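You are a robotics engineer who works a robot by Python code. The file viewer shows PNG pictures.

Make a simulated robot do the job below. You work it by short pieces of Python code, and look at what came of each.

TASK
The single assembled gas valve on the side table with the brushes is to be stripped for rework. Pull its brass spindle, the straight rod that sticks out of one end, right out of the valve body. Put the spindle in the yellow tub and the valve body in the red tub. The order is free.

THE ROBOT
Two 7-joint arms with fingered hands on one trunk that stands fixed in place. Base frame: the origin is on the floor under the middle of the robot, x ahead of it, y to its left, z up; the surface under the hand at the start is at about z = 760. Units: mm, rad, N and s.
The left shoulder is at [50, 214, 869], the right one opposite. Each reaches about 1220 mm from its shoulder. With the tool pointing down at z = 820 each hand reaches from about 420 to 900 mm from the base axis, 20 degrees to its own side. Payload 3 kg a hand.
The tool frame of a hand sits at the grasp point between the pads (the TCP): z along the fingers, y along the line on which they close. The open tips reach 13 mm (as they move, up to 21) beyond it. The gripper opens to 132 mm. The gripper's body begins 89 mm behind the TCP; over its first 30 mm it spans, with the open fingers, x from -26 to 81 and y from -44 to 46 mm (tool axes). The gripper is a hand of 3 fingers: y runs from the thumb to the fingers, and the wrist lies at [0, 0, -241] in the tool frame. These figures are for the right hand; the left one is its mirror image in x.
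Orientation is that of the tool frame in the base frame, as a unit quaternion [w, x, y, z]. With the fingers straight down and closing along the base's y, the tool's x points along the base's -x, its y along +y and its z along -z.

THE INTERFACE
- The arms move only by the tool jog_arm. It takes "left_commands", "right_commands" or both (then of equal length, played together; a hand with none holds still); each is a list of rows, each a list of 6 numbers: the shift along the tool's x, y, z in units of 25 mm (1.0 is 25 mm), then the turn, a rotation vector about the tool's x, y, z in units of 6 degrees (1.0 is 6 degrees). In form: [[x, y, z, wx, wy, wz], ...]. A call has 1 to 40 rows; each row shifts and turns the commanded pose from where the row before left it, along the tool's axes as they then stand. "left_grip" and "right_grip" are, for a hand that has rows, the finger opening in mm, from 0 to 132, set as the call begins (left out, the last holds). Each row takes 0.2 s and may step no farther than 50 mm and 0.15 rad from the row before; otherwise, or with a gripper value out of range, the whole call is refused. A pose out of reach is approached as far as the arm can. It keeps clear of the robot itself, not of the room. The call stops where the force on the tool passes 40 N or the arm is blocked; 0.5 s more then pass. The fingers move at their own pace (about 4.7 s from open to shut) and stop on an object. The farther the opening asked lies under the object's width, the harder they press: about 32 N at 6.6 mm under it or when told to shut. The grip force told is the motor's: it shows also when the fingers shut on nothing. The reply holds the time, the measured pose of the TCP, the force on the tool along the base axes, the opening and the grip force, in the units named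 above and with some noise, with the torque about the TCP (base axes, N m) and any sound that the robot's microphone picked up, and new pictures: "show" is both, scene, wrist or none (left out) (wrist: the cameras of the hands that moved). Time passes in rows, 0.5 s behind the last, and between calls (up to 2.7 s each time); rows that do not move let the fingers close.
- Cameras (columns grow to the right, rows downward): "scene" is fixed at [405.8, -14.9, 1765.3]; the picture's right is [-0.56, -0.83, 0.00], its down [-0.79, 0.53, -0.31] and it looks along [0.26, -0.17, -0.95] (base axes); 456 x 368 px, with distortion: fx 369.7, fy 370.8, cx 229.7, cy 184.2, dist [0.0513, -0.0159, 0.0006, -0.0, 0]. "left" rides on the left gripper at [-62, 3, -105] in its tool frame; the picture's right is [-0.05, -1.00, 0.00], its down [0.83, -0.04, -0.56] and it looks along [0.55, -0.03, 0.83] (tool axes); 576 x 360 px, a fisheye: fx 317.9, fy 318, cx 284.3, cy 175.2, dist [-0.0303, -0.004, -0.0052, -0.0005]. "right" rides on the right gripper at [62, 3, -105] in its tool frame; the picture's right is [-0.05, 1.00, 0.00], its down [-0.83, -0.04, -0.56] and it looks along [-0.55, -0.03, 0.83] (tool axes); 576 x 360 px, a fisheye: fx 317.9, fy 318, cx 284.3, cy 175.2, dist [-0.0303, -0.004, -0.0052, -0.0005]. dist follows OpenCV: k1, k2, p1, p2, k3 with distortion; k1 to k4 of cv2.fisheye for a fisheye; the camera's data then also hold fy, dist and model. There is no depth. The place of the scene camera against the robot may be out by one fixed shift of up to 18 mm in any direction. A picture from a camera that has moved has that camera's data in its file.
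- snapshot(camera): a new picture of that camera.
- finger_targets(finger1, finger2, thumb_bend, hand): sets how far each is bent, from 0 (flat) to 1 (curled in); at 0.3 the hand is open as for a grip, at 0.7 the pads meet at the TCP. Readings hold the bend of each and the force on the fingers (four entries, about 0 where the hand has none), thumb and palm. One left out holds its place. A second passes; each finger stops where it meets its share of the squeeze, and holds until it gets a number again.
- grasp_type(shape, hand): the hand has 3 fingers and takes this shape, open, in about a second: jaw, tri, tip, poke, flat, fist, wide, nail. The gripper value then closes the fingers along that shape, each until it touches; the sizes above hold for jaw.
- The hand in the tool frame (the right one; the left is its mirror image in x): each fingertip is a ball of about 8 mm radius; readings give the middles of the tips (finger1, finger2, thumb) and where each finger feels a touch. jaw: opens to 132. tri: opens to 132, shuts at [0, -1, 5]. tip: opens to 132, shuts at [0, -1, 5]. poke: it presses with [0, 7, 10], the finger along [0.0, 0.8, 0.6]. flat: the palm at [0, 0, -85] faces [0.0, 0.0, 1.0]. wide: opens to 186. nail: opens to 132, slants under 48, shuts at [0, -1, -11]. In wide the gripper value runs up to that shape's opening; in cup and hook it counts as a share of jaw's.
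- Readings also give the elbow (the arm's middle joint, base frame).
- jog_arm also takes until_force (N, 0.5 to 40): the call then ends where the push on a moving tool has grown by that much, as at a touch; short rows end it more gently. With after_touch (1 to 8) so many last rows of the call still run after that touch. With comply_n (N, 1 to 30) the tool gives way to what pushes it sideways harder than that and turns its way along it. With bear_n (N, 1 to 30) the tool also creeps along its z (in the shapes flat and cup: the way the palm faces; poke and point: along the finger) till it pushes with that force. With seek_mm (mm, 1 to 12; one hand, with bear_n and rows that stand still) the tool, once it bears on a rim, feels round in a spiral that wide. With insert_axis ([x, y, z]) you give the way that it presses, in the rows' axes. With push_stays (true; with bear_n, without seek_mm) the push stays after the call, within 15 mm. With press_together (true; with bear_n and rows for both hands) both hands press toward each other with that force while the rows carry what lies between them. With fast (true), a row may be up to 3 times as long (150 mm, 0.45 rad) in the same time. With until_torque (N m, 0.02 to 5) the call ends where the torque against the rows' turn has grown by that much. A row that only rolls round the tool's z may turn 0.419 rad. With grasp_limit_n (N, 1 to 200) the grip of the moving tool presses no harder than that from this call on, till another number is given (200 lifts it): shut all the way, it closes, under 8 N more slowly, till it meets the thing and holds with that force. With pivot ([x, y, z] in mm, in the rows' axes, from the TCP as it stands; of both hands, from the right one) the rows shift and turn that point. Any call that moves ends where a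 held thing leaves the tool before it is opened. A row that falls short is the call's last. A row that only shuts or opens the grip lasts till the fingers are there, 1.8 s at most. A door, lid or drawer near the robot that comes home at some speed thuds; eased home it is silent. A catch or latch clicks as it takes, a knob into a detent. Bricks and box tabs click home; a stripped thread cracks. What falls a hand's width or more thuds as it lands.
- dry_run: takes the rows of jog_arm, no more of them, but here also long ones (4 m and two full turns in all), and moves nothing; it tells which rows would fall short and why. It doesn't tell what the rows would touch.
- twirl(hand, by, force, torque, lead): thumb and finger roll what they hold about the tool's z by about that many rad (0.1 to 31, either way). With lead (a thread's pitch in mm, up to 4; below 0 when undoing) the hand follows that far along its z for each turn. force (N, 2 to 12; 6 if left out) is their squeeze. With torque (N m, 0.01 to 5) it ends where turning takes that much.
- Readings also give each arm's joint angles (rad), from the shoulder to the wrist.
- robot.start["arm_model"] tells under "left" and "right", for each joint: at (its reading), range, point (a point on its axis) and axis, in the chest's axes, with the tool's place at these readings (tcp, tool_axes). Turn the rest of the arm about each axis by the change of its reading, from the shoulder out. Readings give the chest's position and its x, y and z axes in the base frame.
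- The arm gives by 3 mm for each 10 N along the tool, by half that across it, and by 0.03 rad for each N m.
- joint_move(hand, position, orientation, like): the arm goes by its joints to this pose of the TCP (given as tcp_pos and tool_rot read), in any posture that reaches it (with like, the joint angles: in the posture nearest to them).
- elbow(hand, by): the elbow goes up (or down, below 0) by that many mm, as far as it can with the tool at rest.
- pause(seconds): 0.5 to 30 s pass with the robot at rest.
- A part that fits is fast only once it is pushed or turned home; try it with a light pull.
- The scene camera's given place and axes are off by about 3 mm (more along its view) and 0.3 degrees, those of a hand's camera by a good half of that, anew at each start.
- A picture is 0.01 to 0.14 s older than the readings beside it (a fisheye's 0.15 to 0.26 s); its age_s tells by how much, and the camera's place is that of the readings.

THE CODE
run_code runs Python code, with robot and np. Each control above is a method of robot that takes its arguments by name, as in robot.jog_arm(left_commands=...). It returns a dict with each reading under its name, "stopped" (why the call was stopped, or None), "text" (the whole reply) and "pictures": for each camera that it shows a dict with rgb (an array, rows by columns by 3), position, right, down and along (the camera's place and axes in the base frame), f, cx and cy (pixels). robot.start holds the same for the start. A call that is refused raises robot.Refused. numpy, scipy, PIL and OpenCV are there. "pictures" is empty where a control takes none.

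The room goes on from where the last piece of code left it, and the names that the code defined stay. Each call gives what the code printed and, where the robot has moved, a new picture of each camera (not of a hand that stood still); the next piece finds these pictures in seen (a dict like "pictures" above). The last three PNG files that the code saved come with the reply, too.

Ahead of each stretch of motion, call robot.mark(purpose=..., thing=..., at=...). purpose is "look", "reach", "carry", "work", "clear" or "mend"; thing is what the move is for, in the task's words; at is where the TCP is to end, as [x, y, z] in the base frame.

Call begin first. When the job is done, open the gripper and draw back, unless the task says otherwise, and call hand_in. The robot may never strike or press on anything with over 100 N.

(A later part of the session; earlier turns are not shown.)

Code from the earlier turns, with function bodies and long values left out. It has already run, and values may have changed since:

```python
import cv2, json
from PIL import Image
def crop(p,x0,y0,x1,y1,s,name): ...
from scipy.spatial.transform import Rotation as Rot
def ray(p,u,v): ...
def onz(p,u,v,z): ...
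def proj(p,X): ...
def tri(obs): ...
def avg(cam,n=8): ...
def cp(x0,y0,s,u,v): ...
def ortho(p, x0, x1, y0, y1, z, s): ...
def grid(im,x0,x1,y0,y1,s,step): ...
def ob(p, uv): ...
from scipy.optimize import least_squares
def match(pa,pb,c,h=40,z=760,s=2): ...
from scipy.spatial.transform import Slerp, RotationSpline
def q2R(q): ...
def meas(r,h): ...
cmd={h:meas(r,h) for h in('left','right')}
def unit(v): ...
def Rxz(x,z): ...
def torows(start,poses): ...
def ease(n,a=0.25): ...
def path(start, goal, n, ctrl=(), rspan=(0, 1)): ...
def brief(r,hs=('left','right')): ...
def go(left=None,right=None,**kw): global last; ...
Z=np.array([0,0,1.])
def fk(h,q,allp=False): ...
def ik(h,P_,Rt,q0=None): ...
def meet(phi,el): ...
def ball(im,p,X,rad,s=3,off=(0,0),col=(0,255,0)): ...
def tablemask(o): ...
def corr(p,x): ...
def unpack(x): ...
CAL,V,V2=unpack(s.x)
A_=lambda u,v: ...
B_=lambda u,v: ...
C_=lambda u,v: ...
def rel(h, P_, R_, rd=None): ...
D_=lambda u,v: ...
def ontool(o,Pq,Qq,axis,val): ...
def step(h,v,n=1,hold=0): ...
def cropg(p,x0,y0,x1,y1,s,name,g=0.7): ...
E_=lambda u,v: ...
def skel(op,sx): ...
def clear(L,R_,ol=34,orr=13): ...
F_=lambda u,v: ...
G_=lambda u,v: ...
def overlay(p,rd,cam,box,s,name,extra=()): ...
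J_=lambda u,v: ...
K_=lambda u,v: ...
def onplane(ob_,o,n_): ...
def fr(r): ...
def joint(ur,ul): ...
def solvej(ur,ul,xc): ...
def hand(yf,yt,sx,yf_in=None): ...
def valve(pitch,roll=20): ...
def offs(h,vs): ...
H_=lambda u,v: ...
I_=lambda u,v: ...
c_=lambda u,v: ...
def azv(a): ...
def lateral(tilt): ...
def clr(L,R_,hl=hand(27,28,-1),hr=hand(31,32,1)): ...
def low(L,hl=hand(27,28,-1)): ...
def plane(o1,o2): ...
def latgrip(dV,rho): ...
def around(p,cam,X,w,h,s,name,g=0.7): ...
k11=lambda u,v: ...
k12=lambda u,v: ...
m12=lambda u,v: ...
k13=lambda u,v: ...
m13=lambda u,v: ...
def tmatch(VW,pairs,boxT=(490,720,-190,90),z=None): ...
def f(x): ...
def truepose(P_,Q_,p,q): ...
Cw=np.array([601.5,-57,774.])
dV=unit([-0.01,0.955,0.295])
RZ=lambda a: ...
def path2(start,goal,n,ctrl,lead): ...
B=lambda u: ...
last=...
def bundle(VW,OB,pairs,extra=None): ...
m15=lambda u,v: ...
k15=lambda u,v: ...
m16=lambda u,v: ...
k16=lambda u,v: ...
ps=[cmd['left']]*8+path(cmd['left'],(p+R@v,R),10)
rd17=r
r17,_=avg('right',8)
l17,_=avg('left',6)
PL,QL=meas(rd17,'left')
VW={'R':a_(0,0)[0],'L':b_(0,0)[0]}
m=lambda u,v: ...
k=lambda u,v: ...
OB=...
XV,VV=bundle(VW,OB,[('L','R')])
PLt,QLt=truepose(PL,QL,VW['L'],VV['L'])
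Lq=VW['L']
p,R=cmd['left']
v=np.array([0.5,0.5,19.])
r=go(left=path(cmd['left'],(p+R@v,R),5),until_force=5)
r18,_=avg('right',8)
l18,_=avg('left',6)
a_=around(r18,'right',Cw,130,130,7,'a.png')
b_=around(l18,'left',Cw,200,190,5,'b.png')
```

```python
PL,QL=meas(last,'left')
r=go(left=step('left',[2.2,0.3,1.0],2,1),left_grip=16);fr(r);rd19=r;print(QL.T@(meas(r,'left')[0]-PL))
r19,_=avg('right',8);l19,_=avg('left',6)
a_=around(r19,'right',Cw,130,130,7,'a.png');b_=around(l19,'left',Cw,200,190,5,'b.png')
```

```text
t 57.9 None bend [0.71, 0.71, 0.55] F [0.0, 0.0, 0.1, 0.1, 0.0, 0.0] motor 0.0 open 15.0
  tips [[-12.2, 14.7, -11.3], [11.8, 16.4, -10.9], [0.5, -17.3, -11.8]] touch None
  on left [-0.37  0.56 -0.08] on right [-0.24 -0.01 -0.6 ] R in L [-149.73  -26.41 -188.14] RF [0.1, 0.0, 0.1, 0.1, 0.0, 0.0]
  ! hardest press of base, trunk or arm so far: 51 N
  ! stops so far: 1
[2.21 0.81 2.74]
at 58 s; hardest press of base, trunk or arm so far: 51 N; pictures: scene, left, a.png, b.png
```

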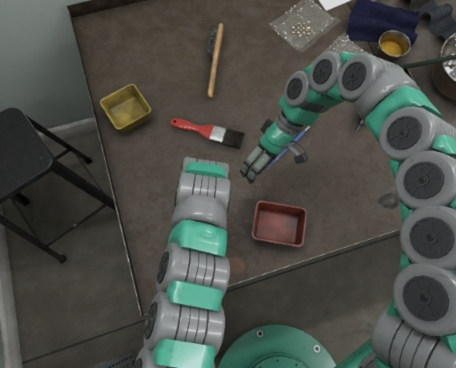

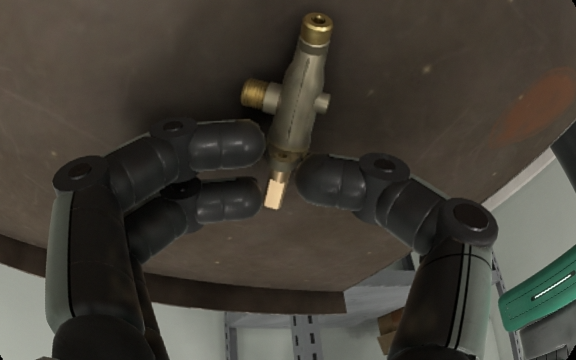

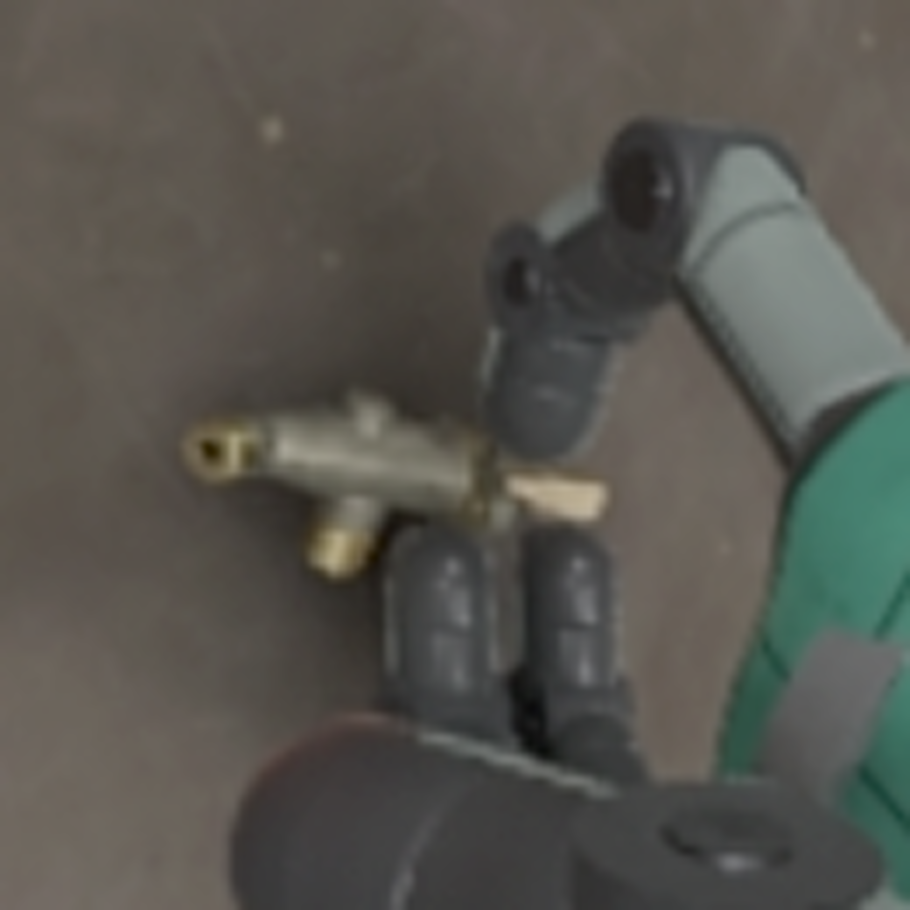

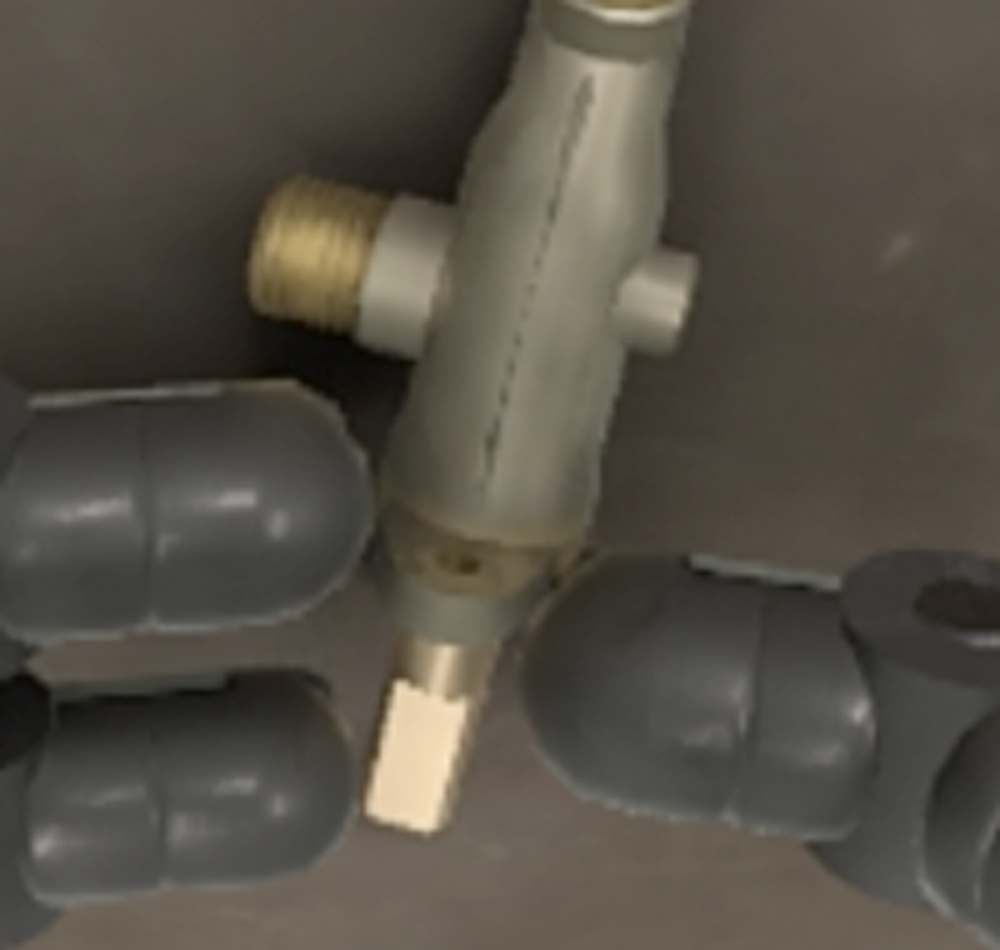

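```python
PL,QL=meas(last,'left')
r=go(left=[cmd['left']]*6,left_grip=0,grasp_limit_n=8);fr(r);rd20=r;print(QL.T@(meas(r,'left')[0]-PL))
r20,_=avg('right',8);l20,_=avg('left',6)
a_=around(r20,'right',Cw,130,130,7,'a.png');b_=around(l20,'left',Cw,200,190,5,'b.png')
```

```text
t 59.8 None bend [0.73, 0.74, 0.89] F [1.7, 1.1, 0.1, 0.0, 3.0, 0.0] motor 5.5 open 6.3
  tips [[-11.7, 10.9, -11.5], [12.3, 9.5, -12.0], [0.8, -11.8, -12.7]] touch [[-11.2, 4.2, -10.7], [11.8, 4.0, -8.9], [-1.3, -4.9, -10.1]]
  on left [ 0.06 -0.08 -0.17] on right [-0.18  0.05  0.19] R in L [-149.75  -26.49 -188.04] RF [0.0, 0.0, 0.1, 0.1, 0.1, 0.1]
  ! hardest press of base, trunk or arm so far: 51 N
  ! stops so far: 1
[ 0.03 -0.01 -0.09]
at 60 s; hardest press of base, trunk or arm so far: 51 N; pictures: scene, left, a.png, b.png
```

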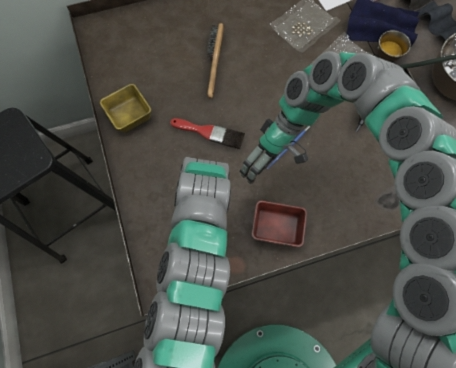

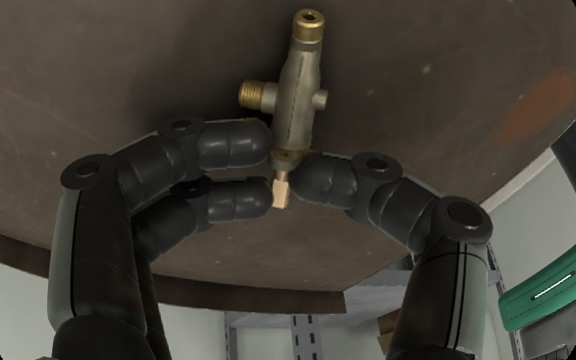

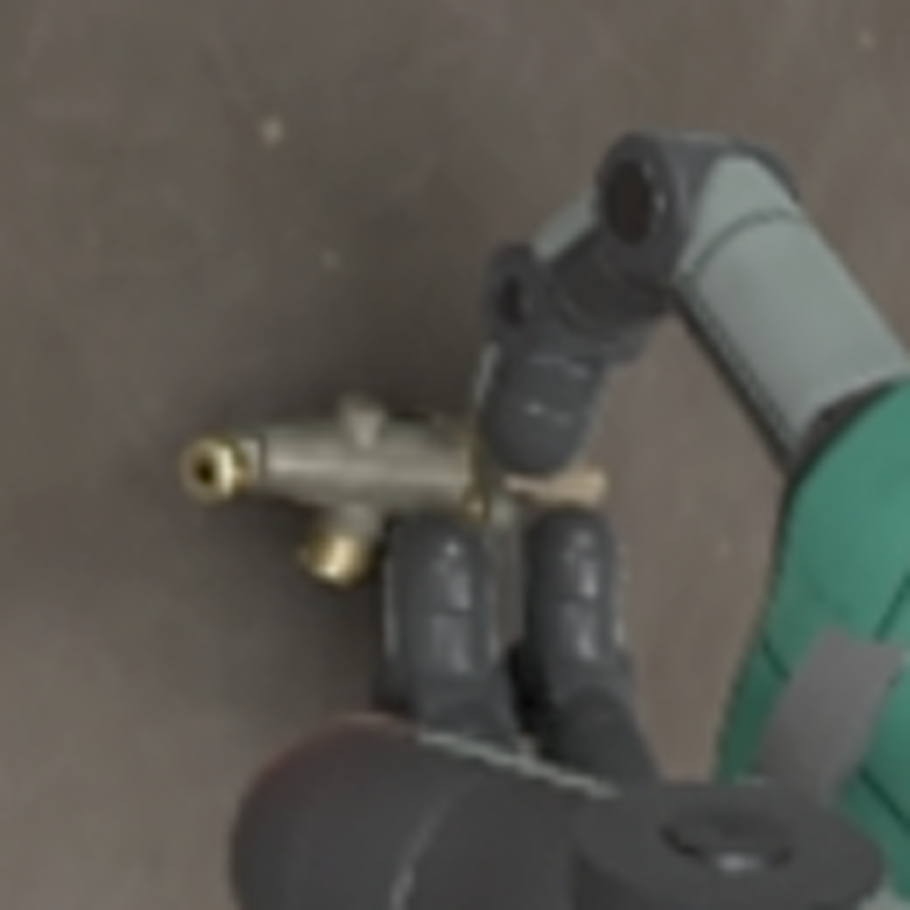

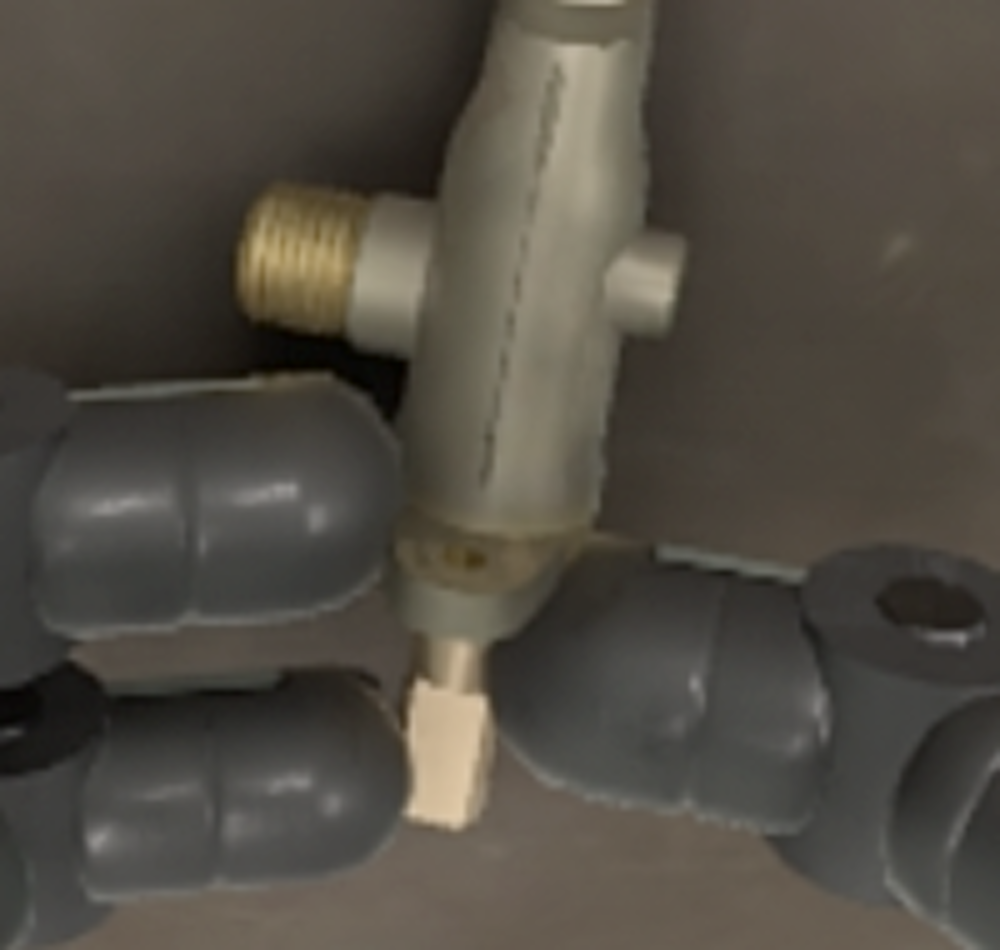

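```python
r=go(left=[cmd['left']]*4,left_grip=0,grasp_limit_n=20);fr(r);rd21=r;print(QL.T@(meas(r,'left')[0]-PL))
r21,_=avg('right',8);l21,_=avg('left',6)
a_=around(r21,'right',Cw,130,130,7,'a.png');b_=around(l21,'left',Cw,200,190,5,'b.png')
```

```text
t 61.1 None bend [0.74, 0.74, 0.89] F [7.0, 5.8, 0.0, 0.1, 13.0, 0.1] motor 19.2 open 3.8
  tips [[-11.9, 9.5, -11.0], [13.1, 8.7, -12.3], [-0.1, -10.0, -12.9]] touch [[-11.7, 5.2, -10.5], [14.0, 2.7, -5.9], [-1.5, -4.9, -7.8]]
  on left [ 0.75 -0.31 -1.2 ] on right [ 0.06 -0.07 -0.11] R in L [-149.34  -26.5  -186.95] RF [0.1, 0.0, 0.1, 0.1, 0.0, 0.1]
  ! hardest press of base, trunk or arm so far: 51 N
  ! stops so far: 1
[-0.38 -0.   -1.18]
at 61 s; hardest press of base, trunk or arm so far: 51 N; pictures: scene, a.png, b.png
```

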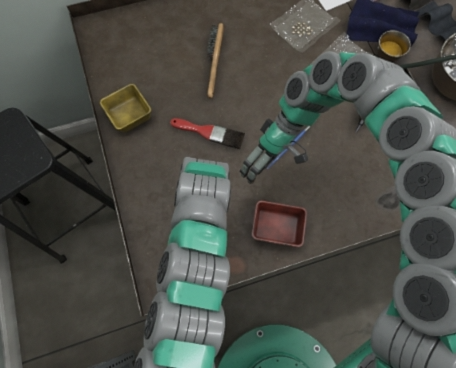

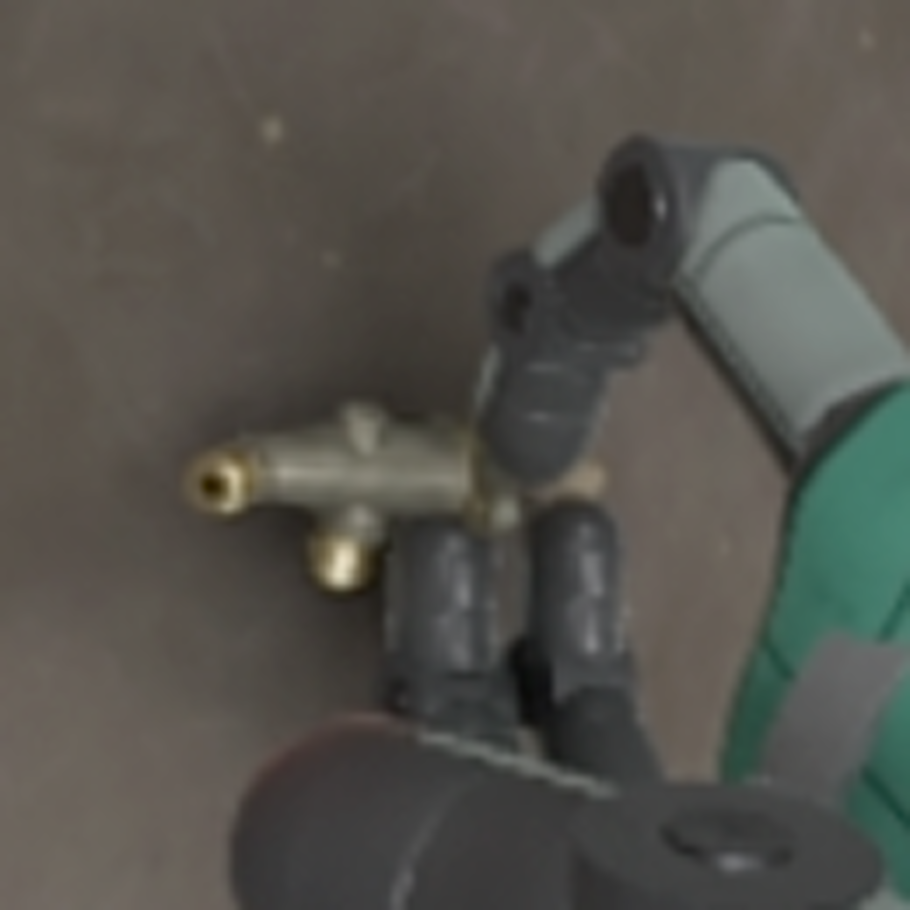

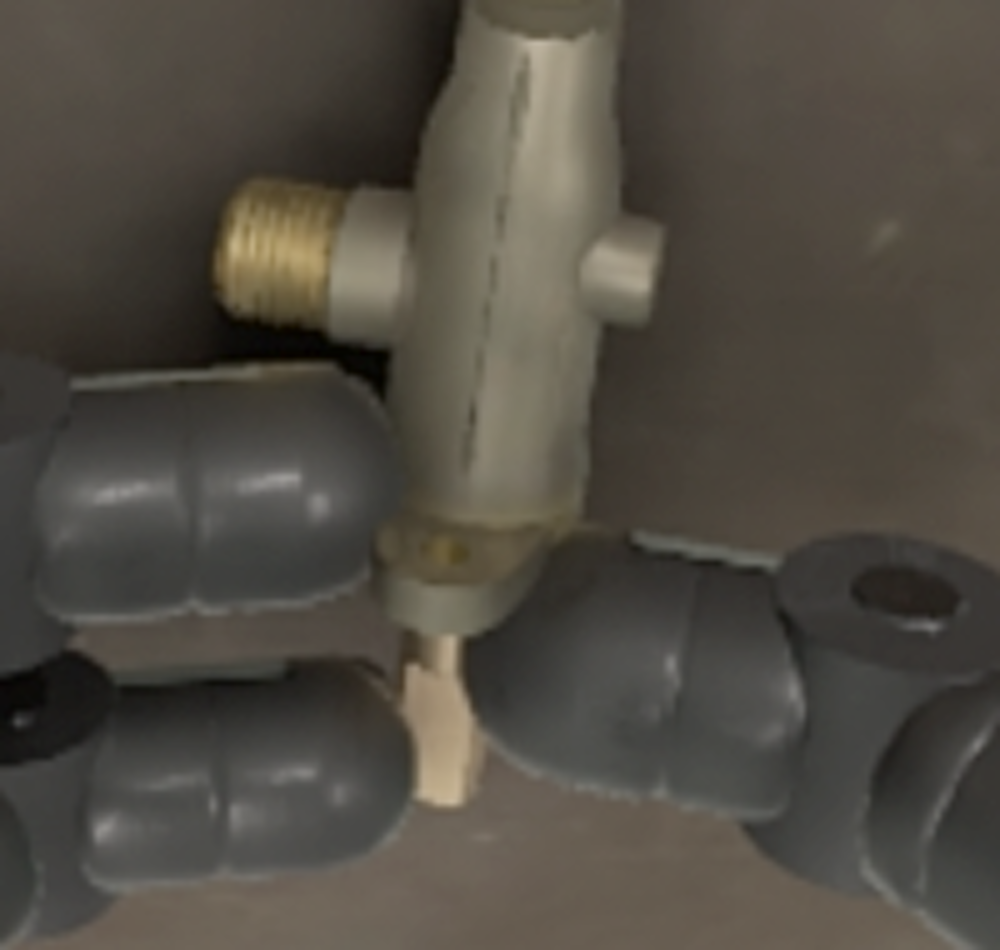

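```python
for i in range(3):
    r=robot.pause(seconds=0.5);last=r;print(r['left_finger forces'],r['left_finger_force'],r['left_fingertips'],r.get('left_touch'),QL.T@np.array(r['left_mean force']))
rd22=r
r22,_=avg('right',8);l22,_=avg('left',6)
def strip(ps,box,s,name,g=0.65):
    x0,y0,x1,y1=box
    Image.fromarray(np.hstack([cv2.resize(np.clip((p['rgb'][y0:y1,x0:x1]/255.)**g*255,0,255).astype(np.uint8),None,fx=s,fy=s,interpolation=cv2.INTER_CUBIC) for p in ps])).save(name)
strip([l20,l21,l22],(230,0,335,220),5,'b.png')
```

```text
[8.5, 7.5, 0.0, 0.0, 16.9, 0.0] 20.0 [[-11.9, 9.5, -11.0], [11.7, 8.1, -11.9], [-0.1, -10.0, -12.9]] [[-11.4, 5.2, -10.8], [13.1, 2.4, -6.2], [-1.0, -4.5, -8.1]] [ 1.16 -0.75 -2.42]
[9.1, 7.8, 0.0, 0.0, 17.7, 0.0] 20.0 [[-11.9, 9.5, -11.0], [11.7, 8.1, -11.9], [-0.1, -10.0, -12.9]] [[-10.7, 5.0, -10.8], [14.3, 2.9, -6.5], [-1.1, -4.0, -8.1]] [ 0.99 -0.87 -2.12]
[9.4, 7.7, 0.0, 0.1, 17.7, 0.1] 20.1 [[-11.9, 9.5, -11.0], [11.7, 8.1, -11.9], [-0.1, -10.0, -12.9]] [[-10.9, 4.9, -10.1], [14.6, 2.4, -5.3], [-0.9, -5.3, -8.4]] [ 1.28 -0.65 -2.43]
at 63 s; hardest press of base, trunk or arm so far: 51 N; pictures: scene, b.png
```

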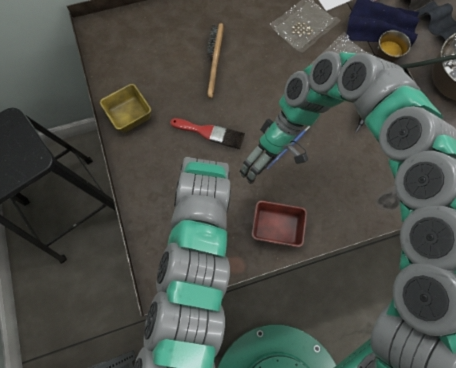

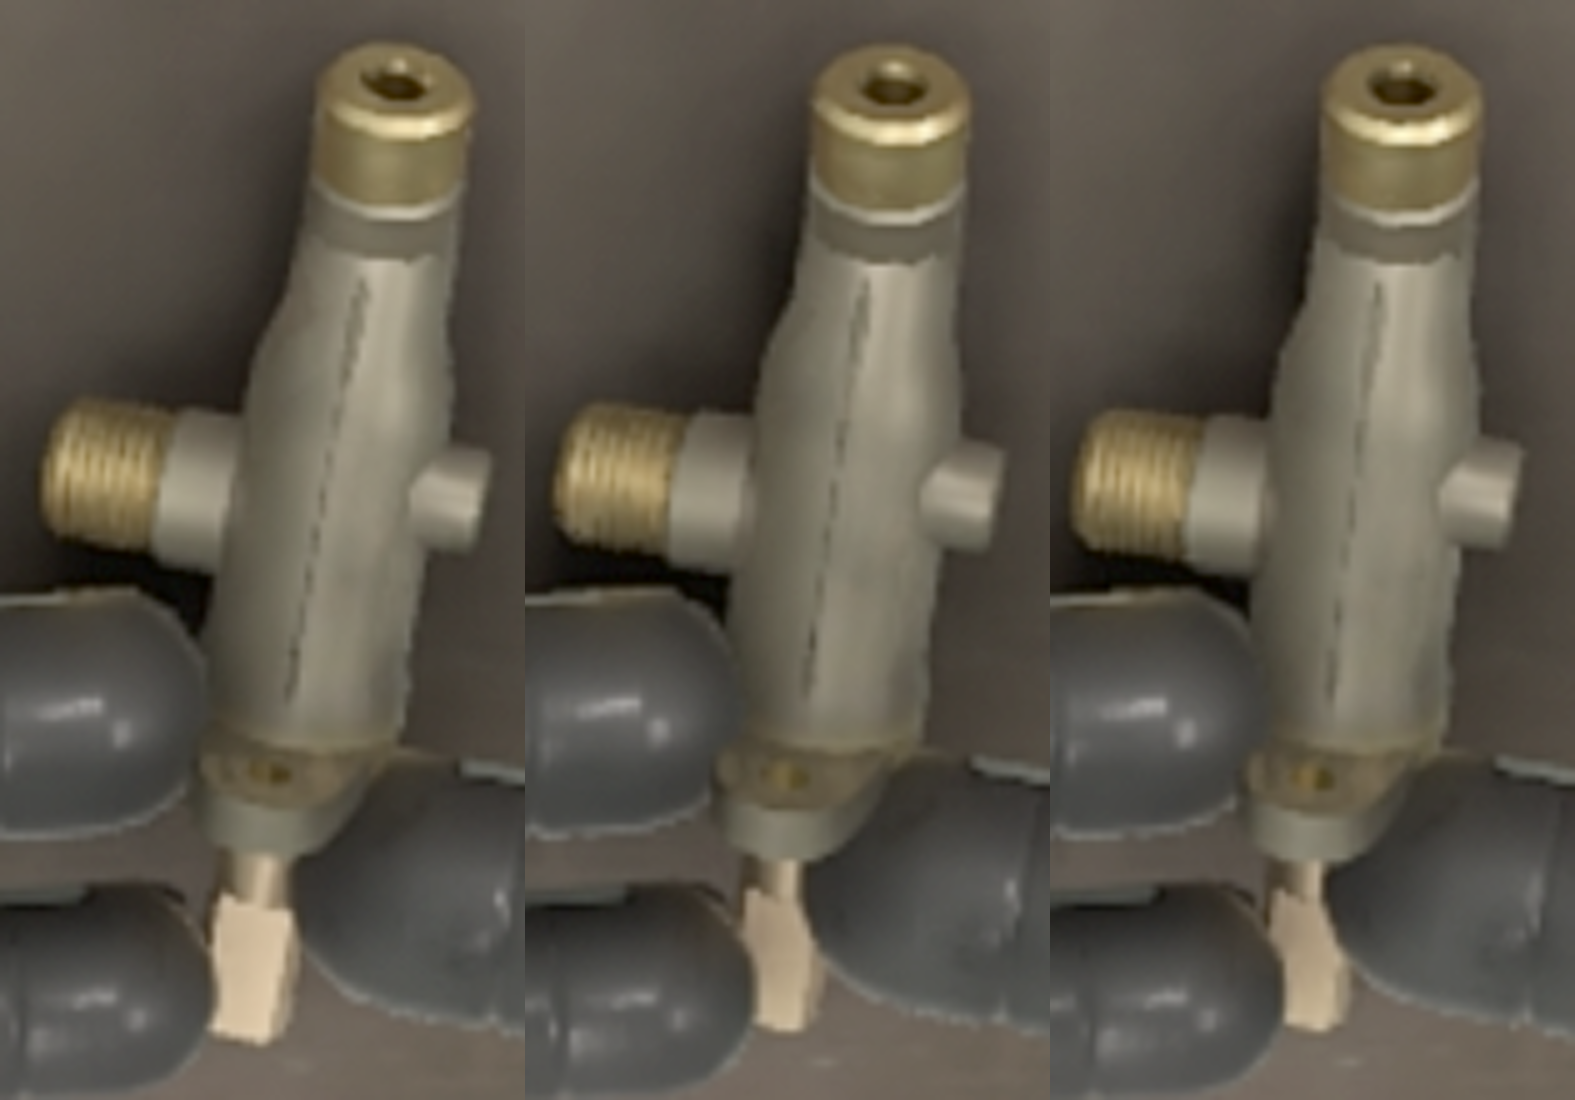

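```python
p,R=cmd['left']
robot.mark(purpose='carry',thing='gas valve',at=[600,-45,800])
r=go(left=[(p+Z*h_,R) for h_ in(2,5,9,12)]);fr(r);rd23=r;print(meas(r,'left')[0])
r23,_=avg('right',8);l23,_=avg('left',6)
strip([l20,l22,l23],(230,0,335,220),5,'b.png');a_=around(r23,'right',Cw+10*Z,130,130,7,'a.png')
```

```text
t 63.6 None bend [0.74, 0.75, 0.88] F [6.4, 3.9, 0.1, 0.0, 13.1, 0.0] motor 14.1 open 3.3
  tips [[-11.9, 9.5, -11.0], [11.7, 8.1, -11.9], [0.4, -11.4, -12.0]] touch [[-10.3, 4.1, -6.8], [15.0, 1.7, -4.9], [-1.0, -5.3, -6.2]]
  on left [-0.63  0.27  0.19] on right [-0.12 -0.39  0.22] R in L [-151.89  -24.71 -176.77] RF [0.0, 0.1, 0.0, 0.1, 0.0, 0.1]
  ! hardest press of base, trunk or arm so far: 51 N
  ! stops so far: 1
[602.8 -46.2 781.1]
at 64 s; hardest press of base, trunk or arm so far: 51 N; pictures: scene, left, b.png, a.png
```

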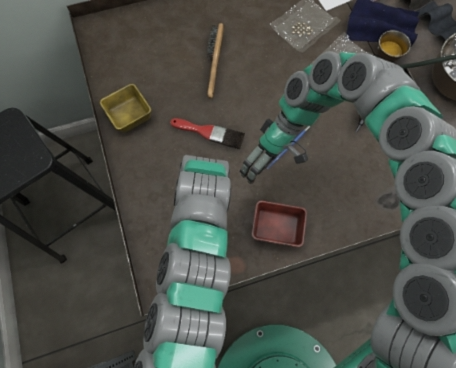

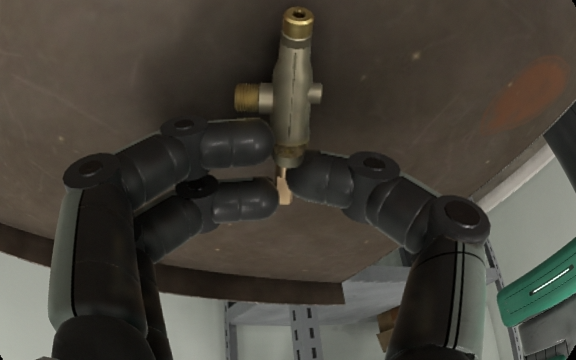

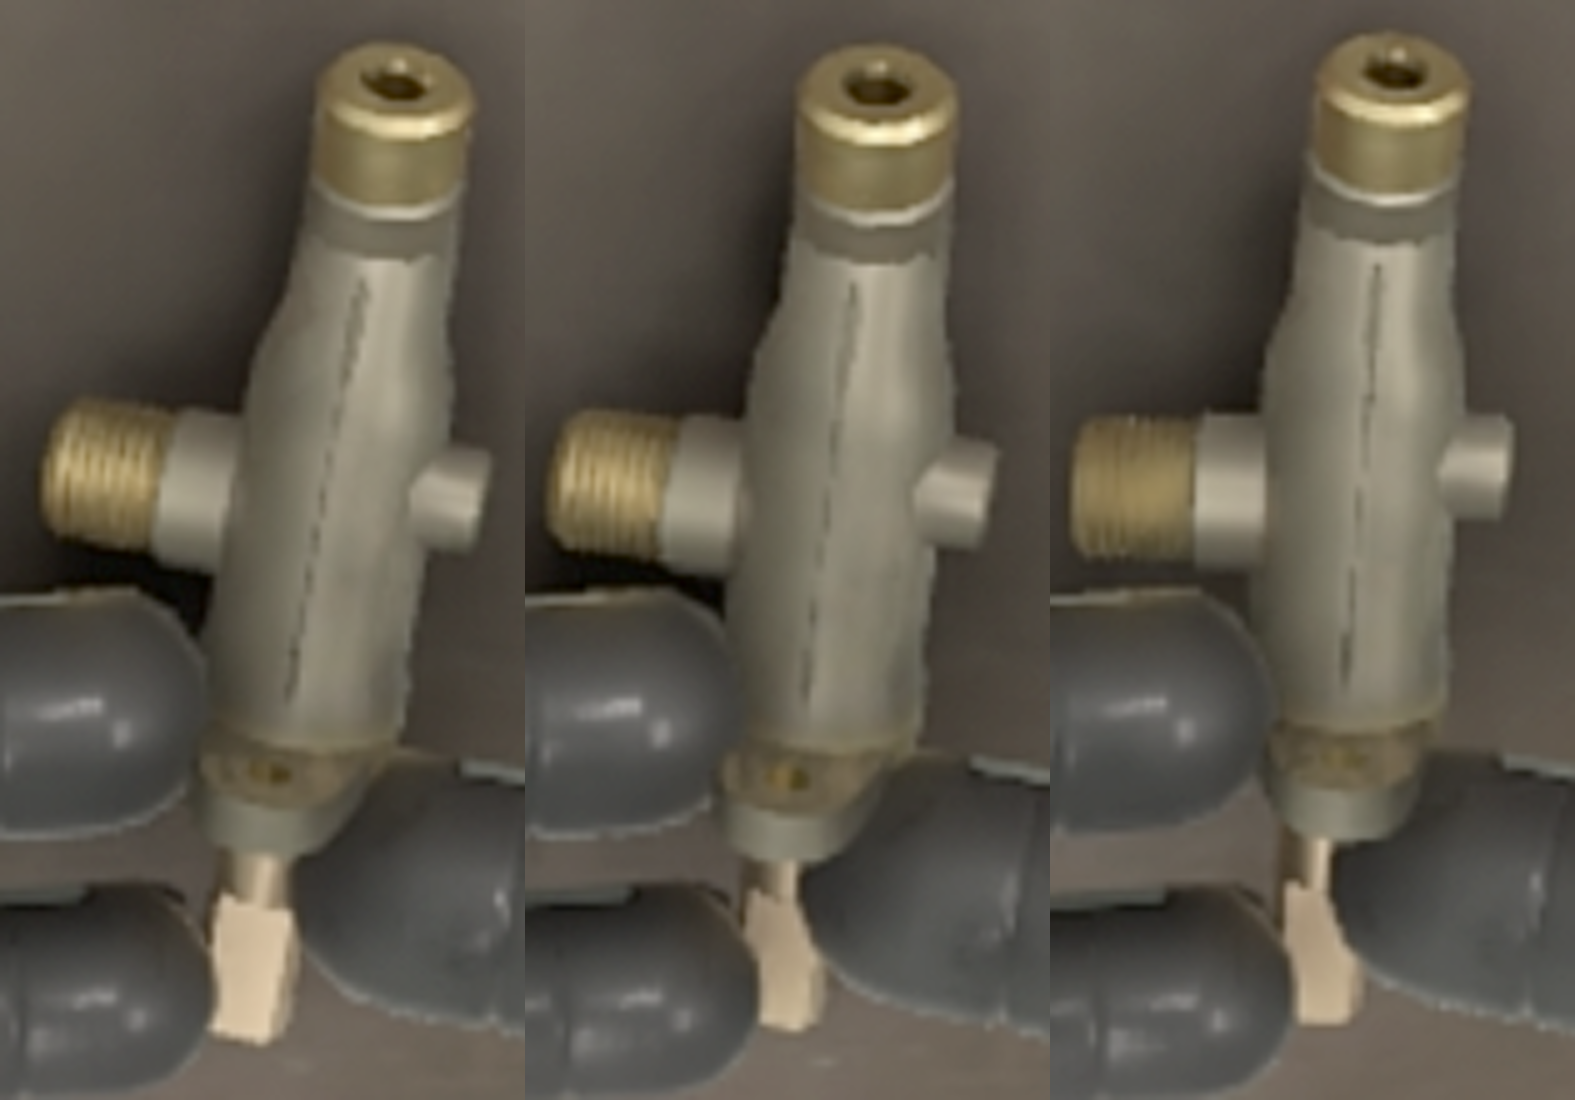

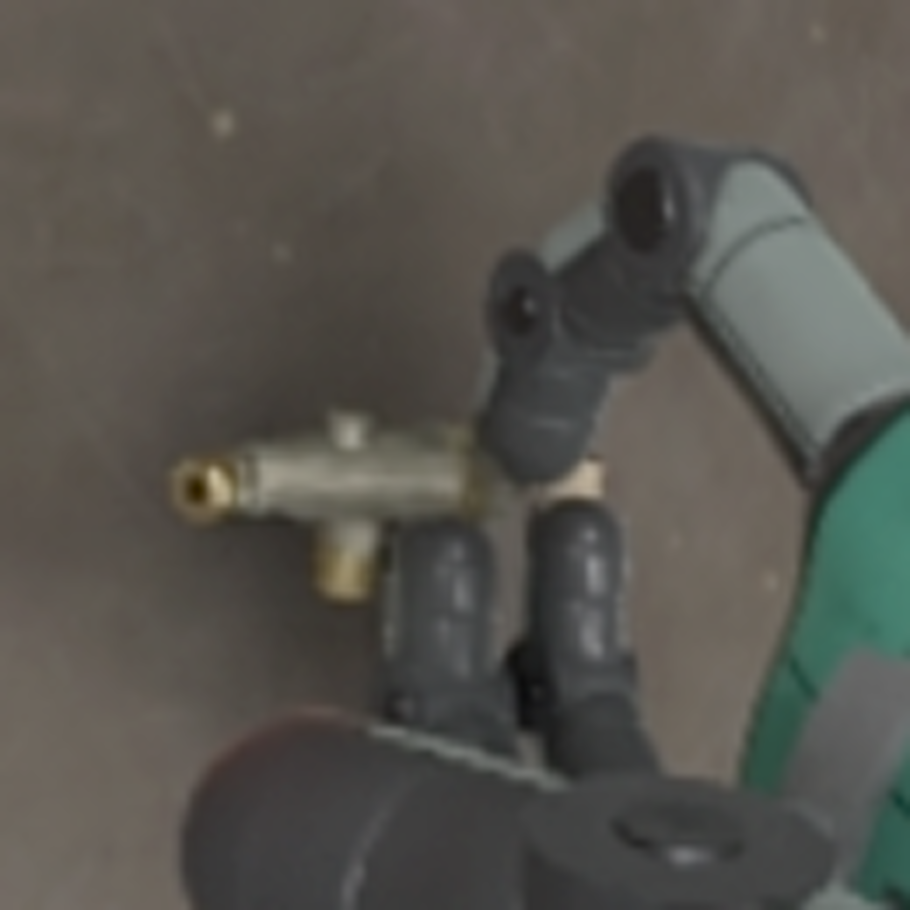

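```python
PL,QL=meas(rd23,'left');L23=corr(l23,CAL['left']);R23=a_(0,0)[0]
MV=dict(flatend=(24.4,0,-2.5),flatstep=(11.4,0,-2.5),stub=(-21.5,-9.9,0),noz=(-46.6,0,-5.9),earback=(-4.3,0,-11.2),port=(-18.5,17.8,0),portstep=(-18.5,10.2,0))  # s,p,e
def fitvalve(obs,C0,F0):
    def f(x):
        F=Rot.from_rotvec(x[3:]).as_matrix()@F0
        return np.concatenate([proj(p,C0+x[:3]+F@np.array(MV[n]))[0]-[u,v] for n,(p,u,v) in obs])
    s=least_squares(f,np.zeros(6),loss='soft_l1');print('res',s.fun.round(1))
    return C0+s.x[:3],Rot.from_rotvec(s.x[3:]).as_matrix()@F0
kk=lambda u,v:(L23,*cp(230,0,5,u-1050,v))
obsL=[('flatend',kk(1322,1022)),('flatstep',kk(1315,886)),('stub',kk(1509,465)),('noz',kk(1395,71)),('earback',kk(1345,758)),('port',kk(1080,487)),('portstep',kk(1198,488))]
C,F=fitvalve(obsL,PL+QL@np.array([-7,0,-6]),QL);print(QL.T@(C-PL));print(QL.T@F)
C,F=fitvalve(obsL+[('noz',a_(198,490)),('stub',a_(350,420)),('port',a_(344,588)),('flatend',a_(602,484))],PL+QL@np.array([-7,0,-6]),QL);print(QL.T@(C-PL));print(QL.T@F)
CinL,FinL=QL.T@(C-PL),QL.T@F
def handn(yf,yt,sx):
    L=[]
    for x in(-11.7,11.7):
        k=yf-19;P=[(x,yf,-11.3),(x,39+.9*k,-19),(x,54.5+.5*k,-48),(x,31,-88)]
        L+=[(P[0],P[1],7.5,9),(P[1],P[1],10.5,10.5),(P[1],P[2],9,10),(P[2],P[3],11.5,10.5)]
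    k=yt-20;P=[(0,-yt,-11.5),(0,-40-.9*k,-17),(0,-56-.5*k,-47),(0,-27,-85)]
    L+=[(P[0],P[1],8.7,10),(P[1],P[1],11.5,11.5),(P[1],P[2],10,11),(P[2],P[3],13,12)]
    L+=[((0,-18,-112),(0,18,-112),29,29),((0,0,-150),(0,0,-240),36,55),((62*sx,3,-110),(70*sx,3,-125),20,20),((-40*sx,5,-110),(-40*sx,5,-145),17,17)]
    u=np.linspace(0,1,7)
    return np.array([np.array(a)+(np.array(b)-a)*t for a,b,r1_,r2_ in L for t in u]),np.array([r1_+(r2_-r1_)*t for a,b,r1_,r2_ in L for t in u])
RX=lambda a:Rot.from_rotvec([np.radians(a),0,0]).as_matrix();RY=lambda a:Rot.from_rotvec([0,np.radians(a),0]).as_matrix()
def rgrip(s_,chi,tilt,flip=False,zc=-9.8):
    Q=RX(chi)@RZ(tilt)@np.array([[1,0,0],[0,0,1],[0,-1,0.]])   # x=d, y=-e, z=+p
    if flip: Q=Q@RZ(180)
    Q=FinL@Q;return CinL+FinL[:,0]*s_-zc*Q[:,2],Q
for chi in(-20,-10,0,10,20):
    print(chi,round(np.degrees(np.arccos(rgrip(0,chi,0)[1][2,2]))),[[round(float(clr((np.zeros(3),np.eye(3)),rgrip(*a),handn(9,11,-1),handn(o,o+1,1))),1) for o in(12,22)] for a in((-26.7,chi,0),(-26.7,chi,-6),(-24.3,chi,0,True))])
```

```text
res [-1.3  0.2  2.2  0.3 -0.2 -1.5 -0.3  1.3  0.4  1.3  0.2 -1.  -0.2 -0.6]
[-4.99  0.02 -8.4 ]
[[ 1.   -0.01 -0.02]
 [ 0.01  1.    0.04]
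 [ 0.02 -0.04  1.  ]]
res [-1.6  0.2  2.  -0.1 -1.1 -1.3 -0.3  2.7  0.4 -0.4  1.4 -1.   0.5 -0.6  4.3  1.4  3.6  0.   4.1  1.8  4.7  1.1]
[-4.05  0.01 -6.52]
[[ 1.   -0.01  0.02]
 [ 0.01  1.    0.04]
 [-0.02 -0.04  1.  ]]
-20 112 [[-3.6, -4.4], [0.5, -0.2], [3.3, 2.9]]
-10 102 [[-5.0, -4.9], [-1.1, -0.7], [2.8, 2.8]]
0 92 [[-4.8, -4.5], [-0.2, -0.5], [2.9, 3.2]]
10 82 [[-4.1, -4.2], [-0.3, 0.7], [3.5, 3.5]]
20 72 [[-3.8, -3.6], [-1.6, 1.8], [3.6, 4.1]]
at 64 s; hardest press of base, trunk or arm so far: 51 N; pictures: none, as the robot has not moved
```

```python
dM=azv(172);QLm=latgrip(-dM,36);print(QLm.round(2))
Cm=np.array([630,-85,808.]);PLm=Cm-QLm@CinL
pR,QRl=rgrip(-25.7,6,-2,True);PRm=PLm+QLm@pR;QRm=QLm@QRl;print(PRm,QRm.round(2))
HLn=handn(9,11,-1)
N=27
pl=path(cmd['left'],(PLm,QLm),20,ctrl=[cmd['left'][0]+25*Z]);pl+=[pl[-1]]*(N-20)
pre=PRm-32*QRm[:,2];p0,Q0=cmd['right']
pos=path((p0,Q0),(pre,Q0),N,ctrl=[pre-60*QRm[:,2]]);pos=[(1-u)**2*p0+2*u*(1-u)*(pre-60*QRm[:,2])+u*u*pre for u in ease(N)**1.6]
sl=Slerp([0,1],Rot.from_matrix([Q0,QRm@RZ(180)]))
pr=[(pos[i],sl(min(1,u)).as_matrix()@RZ(180*u)) for i,u in enumerate(ease(N,0.12))]
ops=[max(24,132-28*0.2*max(0,i-1)*0.75) for i in range(N)]
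HH=[handn(o/2+8,o/2+9,1) if o<48 else hand(o/2+8,o/2+9,1) for o in ops]
print([round(clr(a,b,HLn,h_)) for a,b,h_ in zip(pl,pr,HH)]);print([round(low(b,h_)) for b,h_ in zip(pr,HH)],[round(low(a,HLn)) for a in pl[:20]],low((PRm,QRm),handn(20,21,1)))
for h,ps in(('left',pl),('right',pr)): print(np.linalg.norm(np.array(torows(cmd[h],ps))[:,3:],axis=1).max()*np.radians(6))
print(robot.dry_run(left_commands=torows(cmd['left'],pl+[(PLm+40*dM,QLm)]),right_commands=torows(cmd['right'],pr+[(PRm,QRm)]))['text'])
q=np.array(last['left_joint angles'])
for P_,Q_ in pl[3:20:4]:
    q,e=ik('left',P_,Q_,q);print(q,round(e),fk('left',q,True)[2][3])
```

```text
[[-0.99  0.11 -0.08]
 [ 0.14  0.8  -0.58]
 [-0.   -0.59 -0.81]]
[656.18 -81.57 801.55] [[ 0.99 -0.11  0.08]
 [-0.13 -0.63  0.77]
 [-0.03 -0.77 -0.64]]
[30, 34, 42, 45, 45, 49, 53, 57, 62, 70, 76, 83, 80, 65, 50, 36, 23, 10, -2, -10, -13, -14, -9, -1, 4, 8, 9]
[847, 847, 848, 850, 852, 854, 856, 858, 860, 862, 863, 864, 862, 852, 844, 835, 827, 820, 813, 806, 801, 797, 793, 791, 791, 791, 791] [781, 782, 785, 787, 791, 794, 797, 798, 799, 799, 799, 798, 797, 796, 794, 793, 792, 791, 790, 790] 772.0966041565472
0.10083747885994555
0.14280610543813663
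every row is in reach
left fingertips at the last pose, as now bent (base frame): [[598.0, -70.0, 806.0], [575.0, -68.0, 808.0], [584.0, -85.0, 819.0]]
right fingertips at the last pose, as now bent (base frame): [[667.0, -95.0, 779.0], [643.0, -92.0, 780.0], [660.0, -64.0, 816.0]]
[ 0.    0.38 -0.35  0.1   0.24  0.6   0.9 ] 0 [ 447.69   53.87 1122.03]
[ 0.06  0.37 -0.32  0.11  0.44  0.58  1.11] 0 [ 463.41   89.83 1138.8 ]
[ 0.14  0.35 -0.32  0.15  0.68  0.51  1.28] 0 [ 469.39  122.23 1155.58]
[ 0.21  0.33 -0.35  0.22  0.98  0.42  1.33] 0 [ 466.79  141.89 1173.29]
[ 0.24  0.32 -0.36  0.25  1.13  0.39  1.31] 0 [ 464.    145.29 1179.  ]
at 64 s; hardest press of base, trunk or arm so far: 51 N; pictures: scene
```

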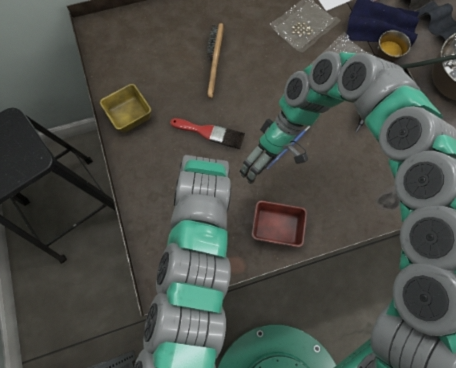

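```python
pre=PRm-75*QRm[:,2]
pos=[p0+(pre-p0)*u for u in ease(N)**2.5]
pr=[(pos[i],pr[i][1]) for i in range(N)]
HH=[handn(o/2+8,o/2+9,1) if o<48 else hand(o/2+8,o/2+9,1) for o in np.linspace(132,45,N)]
c=[round(clr(a,b,HLn,h_)) for a,b,h_ in zip(pl,pr,HH)];print(c);print([round(low(b,h_)) for b,h_ in zip(pr,HH)])
rim=np.array([[508,-159,818],[575,-224,818],[492,-312,818]],float);rim=np.vstack([np.linspace(rim[0],rim[1],12),np.linspace(rim[1],rim[2],12)])
c2=[round(clr((np.zeros(3),np.eye(3)),b,(rim,np.full(24,5)),h_)) for b,h_ in zip(pr,HH)];print(c2)
t=robot.dry_run(left_commands=torows(cmd['left'],pl),right_commands=torows(cmd['right'],pr))['text'];print(t)
if 'every row is in reach' in t and min(c)>12 and min(c2)>20:
    robot.mark(purpose='reach',thing='valve body',at=[float(a) for a in PRm])
    r=robot.grasp_type(shape='nail',hand='right');last=r;fr(r)
    if r.get('left_touch') and not r['stopped']:
        r=go(pl,pr,right_grip=26);brief(r);rd24=r;print(r['left_elbow'],r['right_elbow'])
        r24,_=avg('right',6);l24,_=avg('left',6)
        strip([l23,l24],(230,0,335,220),5,'b.png');a_=around(r24,'right',Cm-15*dM,150,150,7,'a.png')
```

```text
[30, 35, 44, 47, 50, 56, 64, 73, 82, 93, 105, 115, 120, 110, 98, 87, 75, 62, 50, 36, 24, 14, 8, 8, 9, 11, 18]
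[847, 848, 849, 851, 854, 857, 861, 865, 869, 872, 876, 880, 880, 872, 865, 858, 851, 844, 837, 831, 825, 821, 817, 815, 814, 813, 813]
[82, 79, 73, 67, 61, 56, 53, 51, 51, 52, 54, 57, 60, 63, 65, 69, 73, 79, 74, 70, 66, 62, 56, 50, 47, 46, 40]
every row is in reach
left fingertips at the last pose, as now bent (base frame): [[638.0, -76.0, 806.0], [614.0, -74.0, 808.0], [624.0, -90.0, 819.0]]
right fingertips at the last pose, as now bent (base frame): [[661.0, -152.0, 827.0], [637.0, -149.0, 828.0], [654.0, -122.0, 864.0]]
at 64 s; hardest press of base, trunk or arm so far: 51 N; pictures: scene
```

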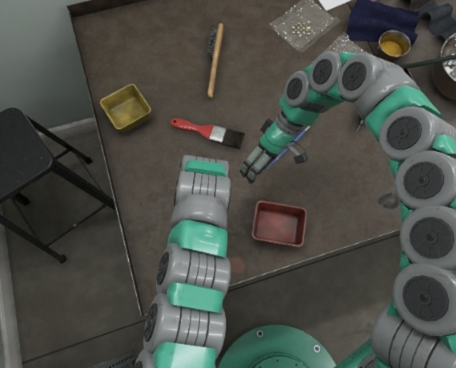

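```python
pre=PRm-90*QRm[:,2]
pos=[p0+(pre-p0)*u for u in ease(N)**2.5]
pr=[(pos[i],pr[i][1]) for i in range(N)]
c=[round(clr(a,b,HLn,h_)) for a,b,h_ in zip(pl,pr,HH)];c2=[round(clr((np.zeros(3),np.eye(3)),b,(rim,np.full(24,5)),h_)) for b,h_ in zip(pr,HH)];print(min(c),min(c2))
t=robot.dry_run(left_commands=torows(cmd['left'],pl),right_commands=torows(cmd['right'],pr))['text']
if 'every row is in reach' in t and min(c)>12 and min(c2)>20:
    robot.mark(purpose='reach',thing='valve body',at=[float(a) for a in PRm])
    r=robot.grasp_type(shape='nail',hand='right');last=r;fr(r)
    if r.get('left_touch') and not r['stopped']:
        r=go(pl,pr,right_grip=26);brief(r);rd24=r;print(r['left_elbow'],r['right_elbow'])
        r24,_=avg('right',6);l24,_=avg('left',6)
        strip([l23,l24],(230,0,335,220),5,'b.png');a_=around(r24,'right',Cm-15*dM,150,150,7,'a.png')
```

```text
17 41
t 64.5 None bend [0.74, 0.75, 0.88] F [6.6, 4.0, 0.0, 0.0, 13.0, 0.1] motor 14.0 open 3.3
  tips [[-11.9, 9.5, -11.0], [11.7, 8.1, -11.9], [0.4, -11.4, -12.0]] touch [[-9.7, 4.1, -6.6], [16.1, 2.2, -4.6], [-1.0, -5.3, -4.9]]
  on left [ 0.01 -0.34  0.46] on right [ 0.1  -0.23  0.48] R in L [-151.74  -24.72 -176.93] RF [0.0, 0.0, 0.0, 0.1, 0.0, 0.0]
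  ! hardest press of base, trunk or arm so far: 51 N
  ! stops so far: 1
t 70.3 stopped None []
  left tcp_pos [623.0, -88.8, 803.4]
  left tool_rot [-0.022, 0.066, 0.949, -0.308]
  left contact_force [-0.5, -0.1, 0.2]
  left moment [0.02, 0.0, 0.0]
  left opening 3.1
  left finger_force 14.1
  left bend [0.74, 0.75, 0.89]
  left finger forces [6.7, 3.3, 0.0, 0.0, 12.3, 0.0]
  left fingertips [[-11.9, 9.5, -11.0], [11.7, 8.1, -11.9], [0.4, -11.4, -12.0]]
  left joint angles [-0.045, 0.286, -0.145, 0.37, 1.035, 0.333, 1.016]
  right tcp_pos [650.2, -151.5, 857.3]
  right tool_rot [-0.423, 0.903, -0.065, 0.015]
  right contact_force [0.1, -0.6, -0.8]
  right moment [-0.01, 0.02, 0.02]
  right opening 27.2
  right finger_force 0.1
  right bend [0.67, 0.67, 0.52]
  right finger forces [0.1, 0.0, 0.1, 0.1, 0.0, 0.0]
  right fingertips [[11.9, 20.9, -11.5], [-12.8, 21.4, -11.4], [-0.3, -22.2, -12.2]]
  right joint angles [-0.03, 0.269, 0.361, 0.358, 0.365, 0.379, 1.047]
  + left_touch [[-10.2, 3.8, -6.7], [14.5, 1.9, -5.4], [-0.2, -4.5, -4.9]]
  + left joints allow a turn about the tool's z of [4.189, -1.92]
  + right joints allow a turn about the tool's z of [2.094, -4.189]
  + hardest press of base, trunk or arm so far 51 N
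  + stops so far 1
[491.9, 113.8, 1224.3] [447.8, -386.2, 1216.3]
at 70 s; hardest press of base, trunk or arm so far: 51 N; pictures: scene, right, left, b.png, a.png
```

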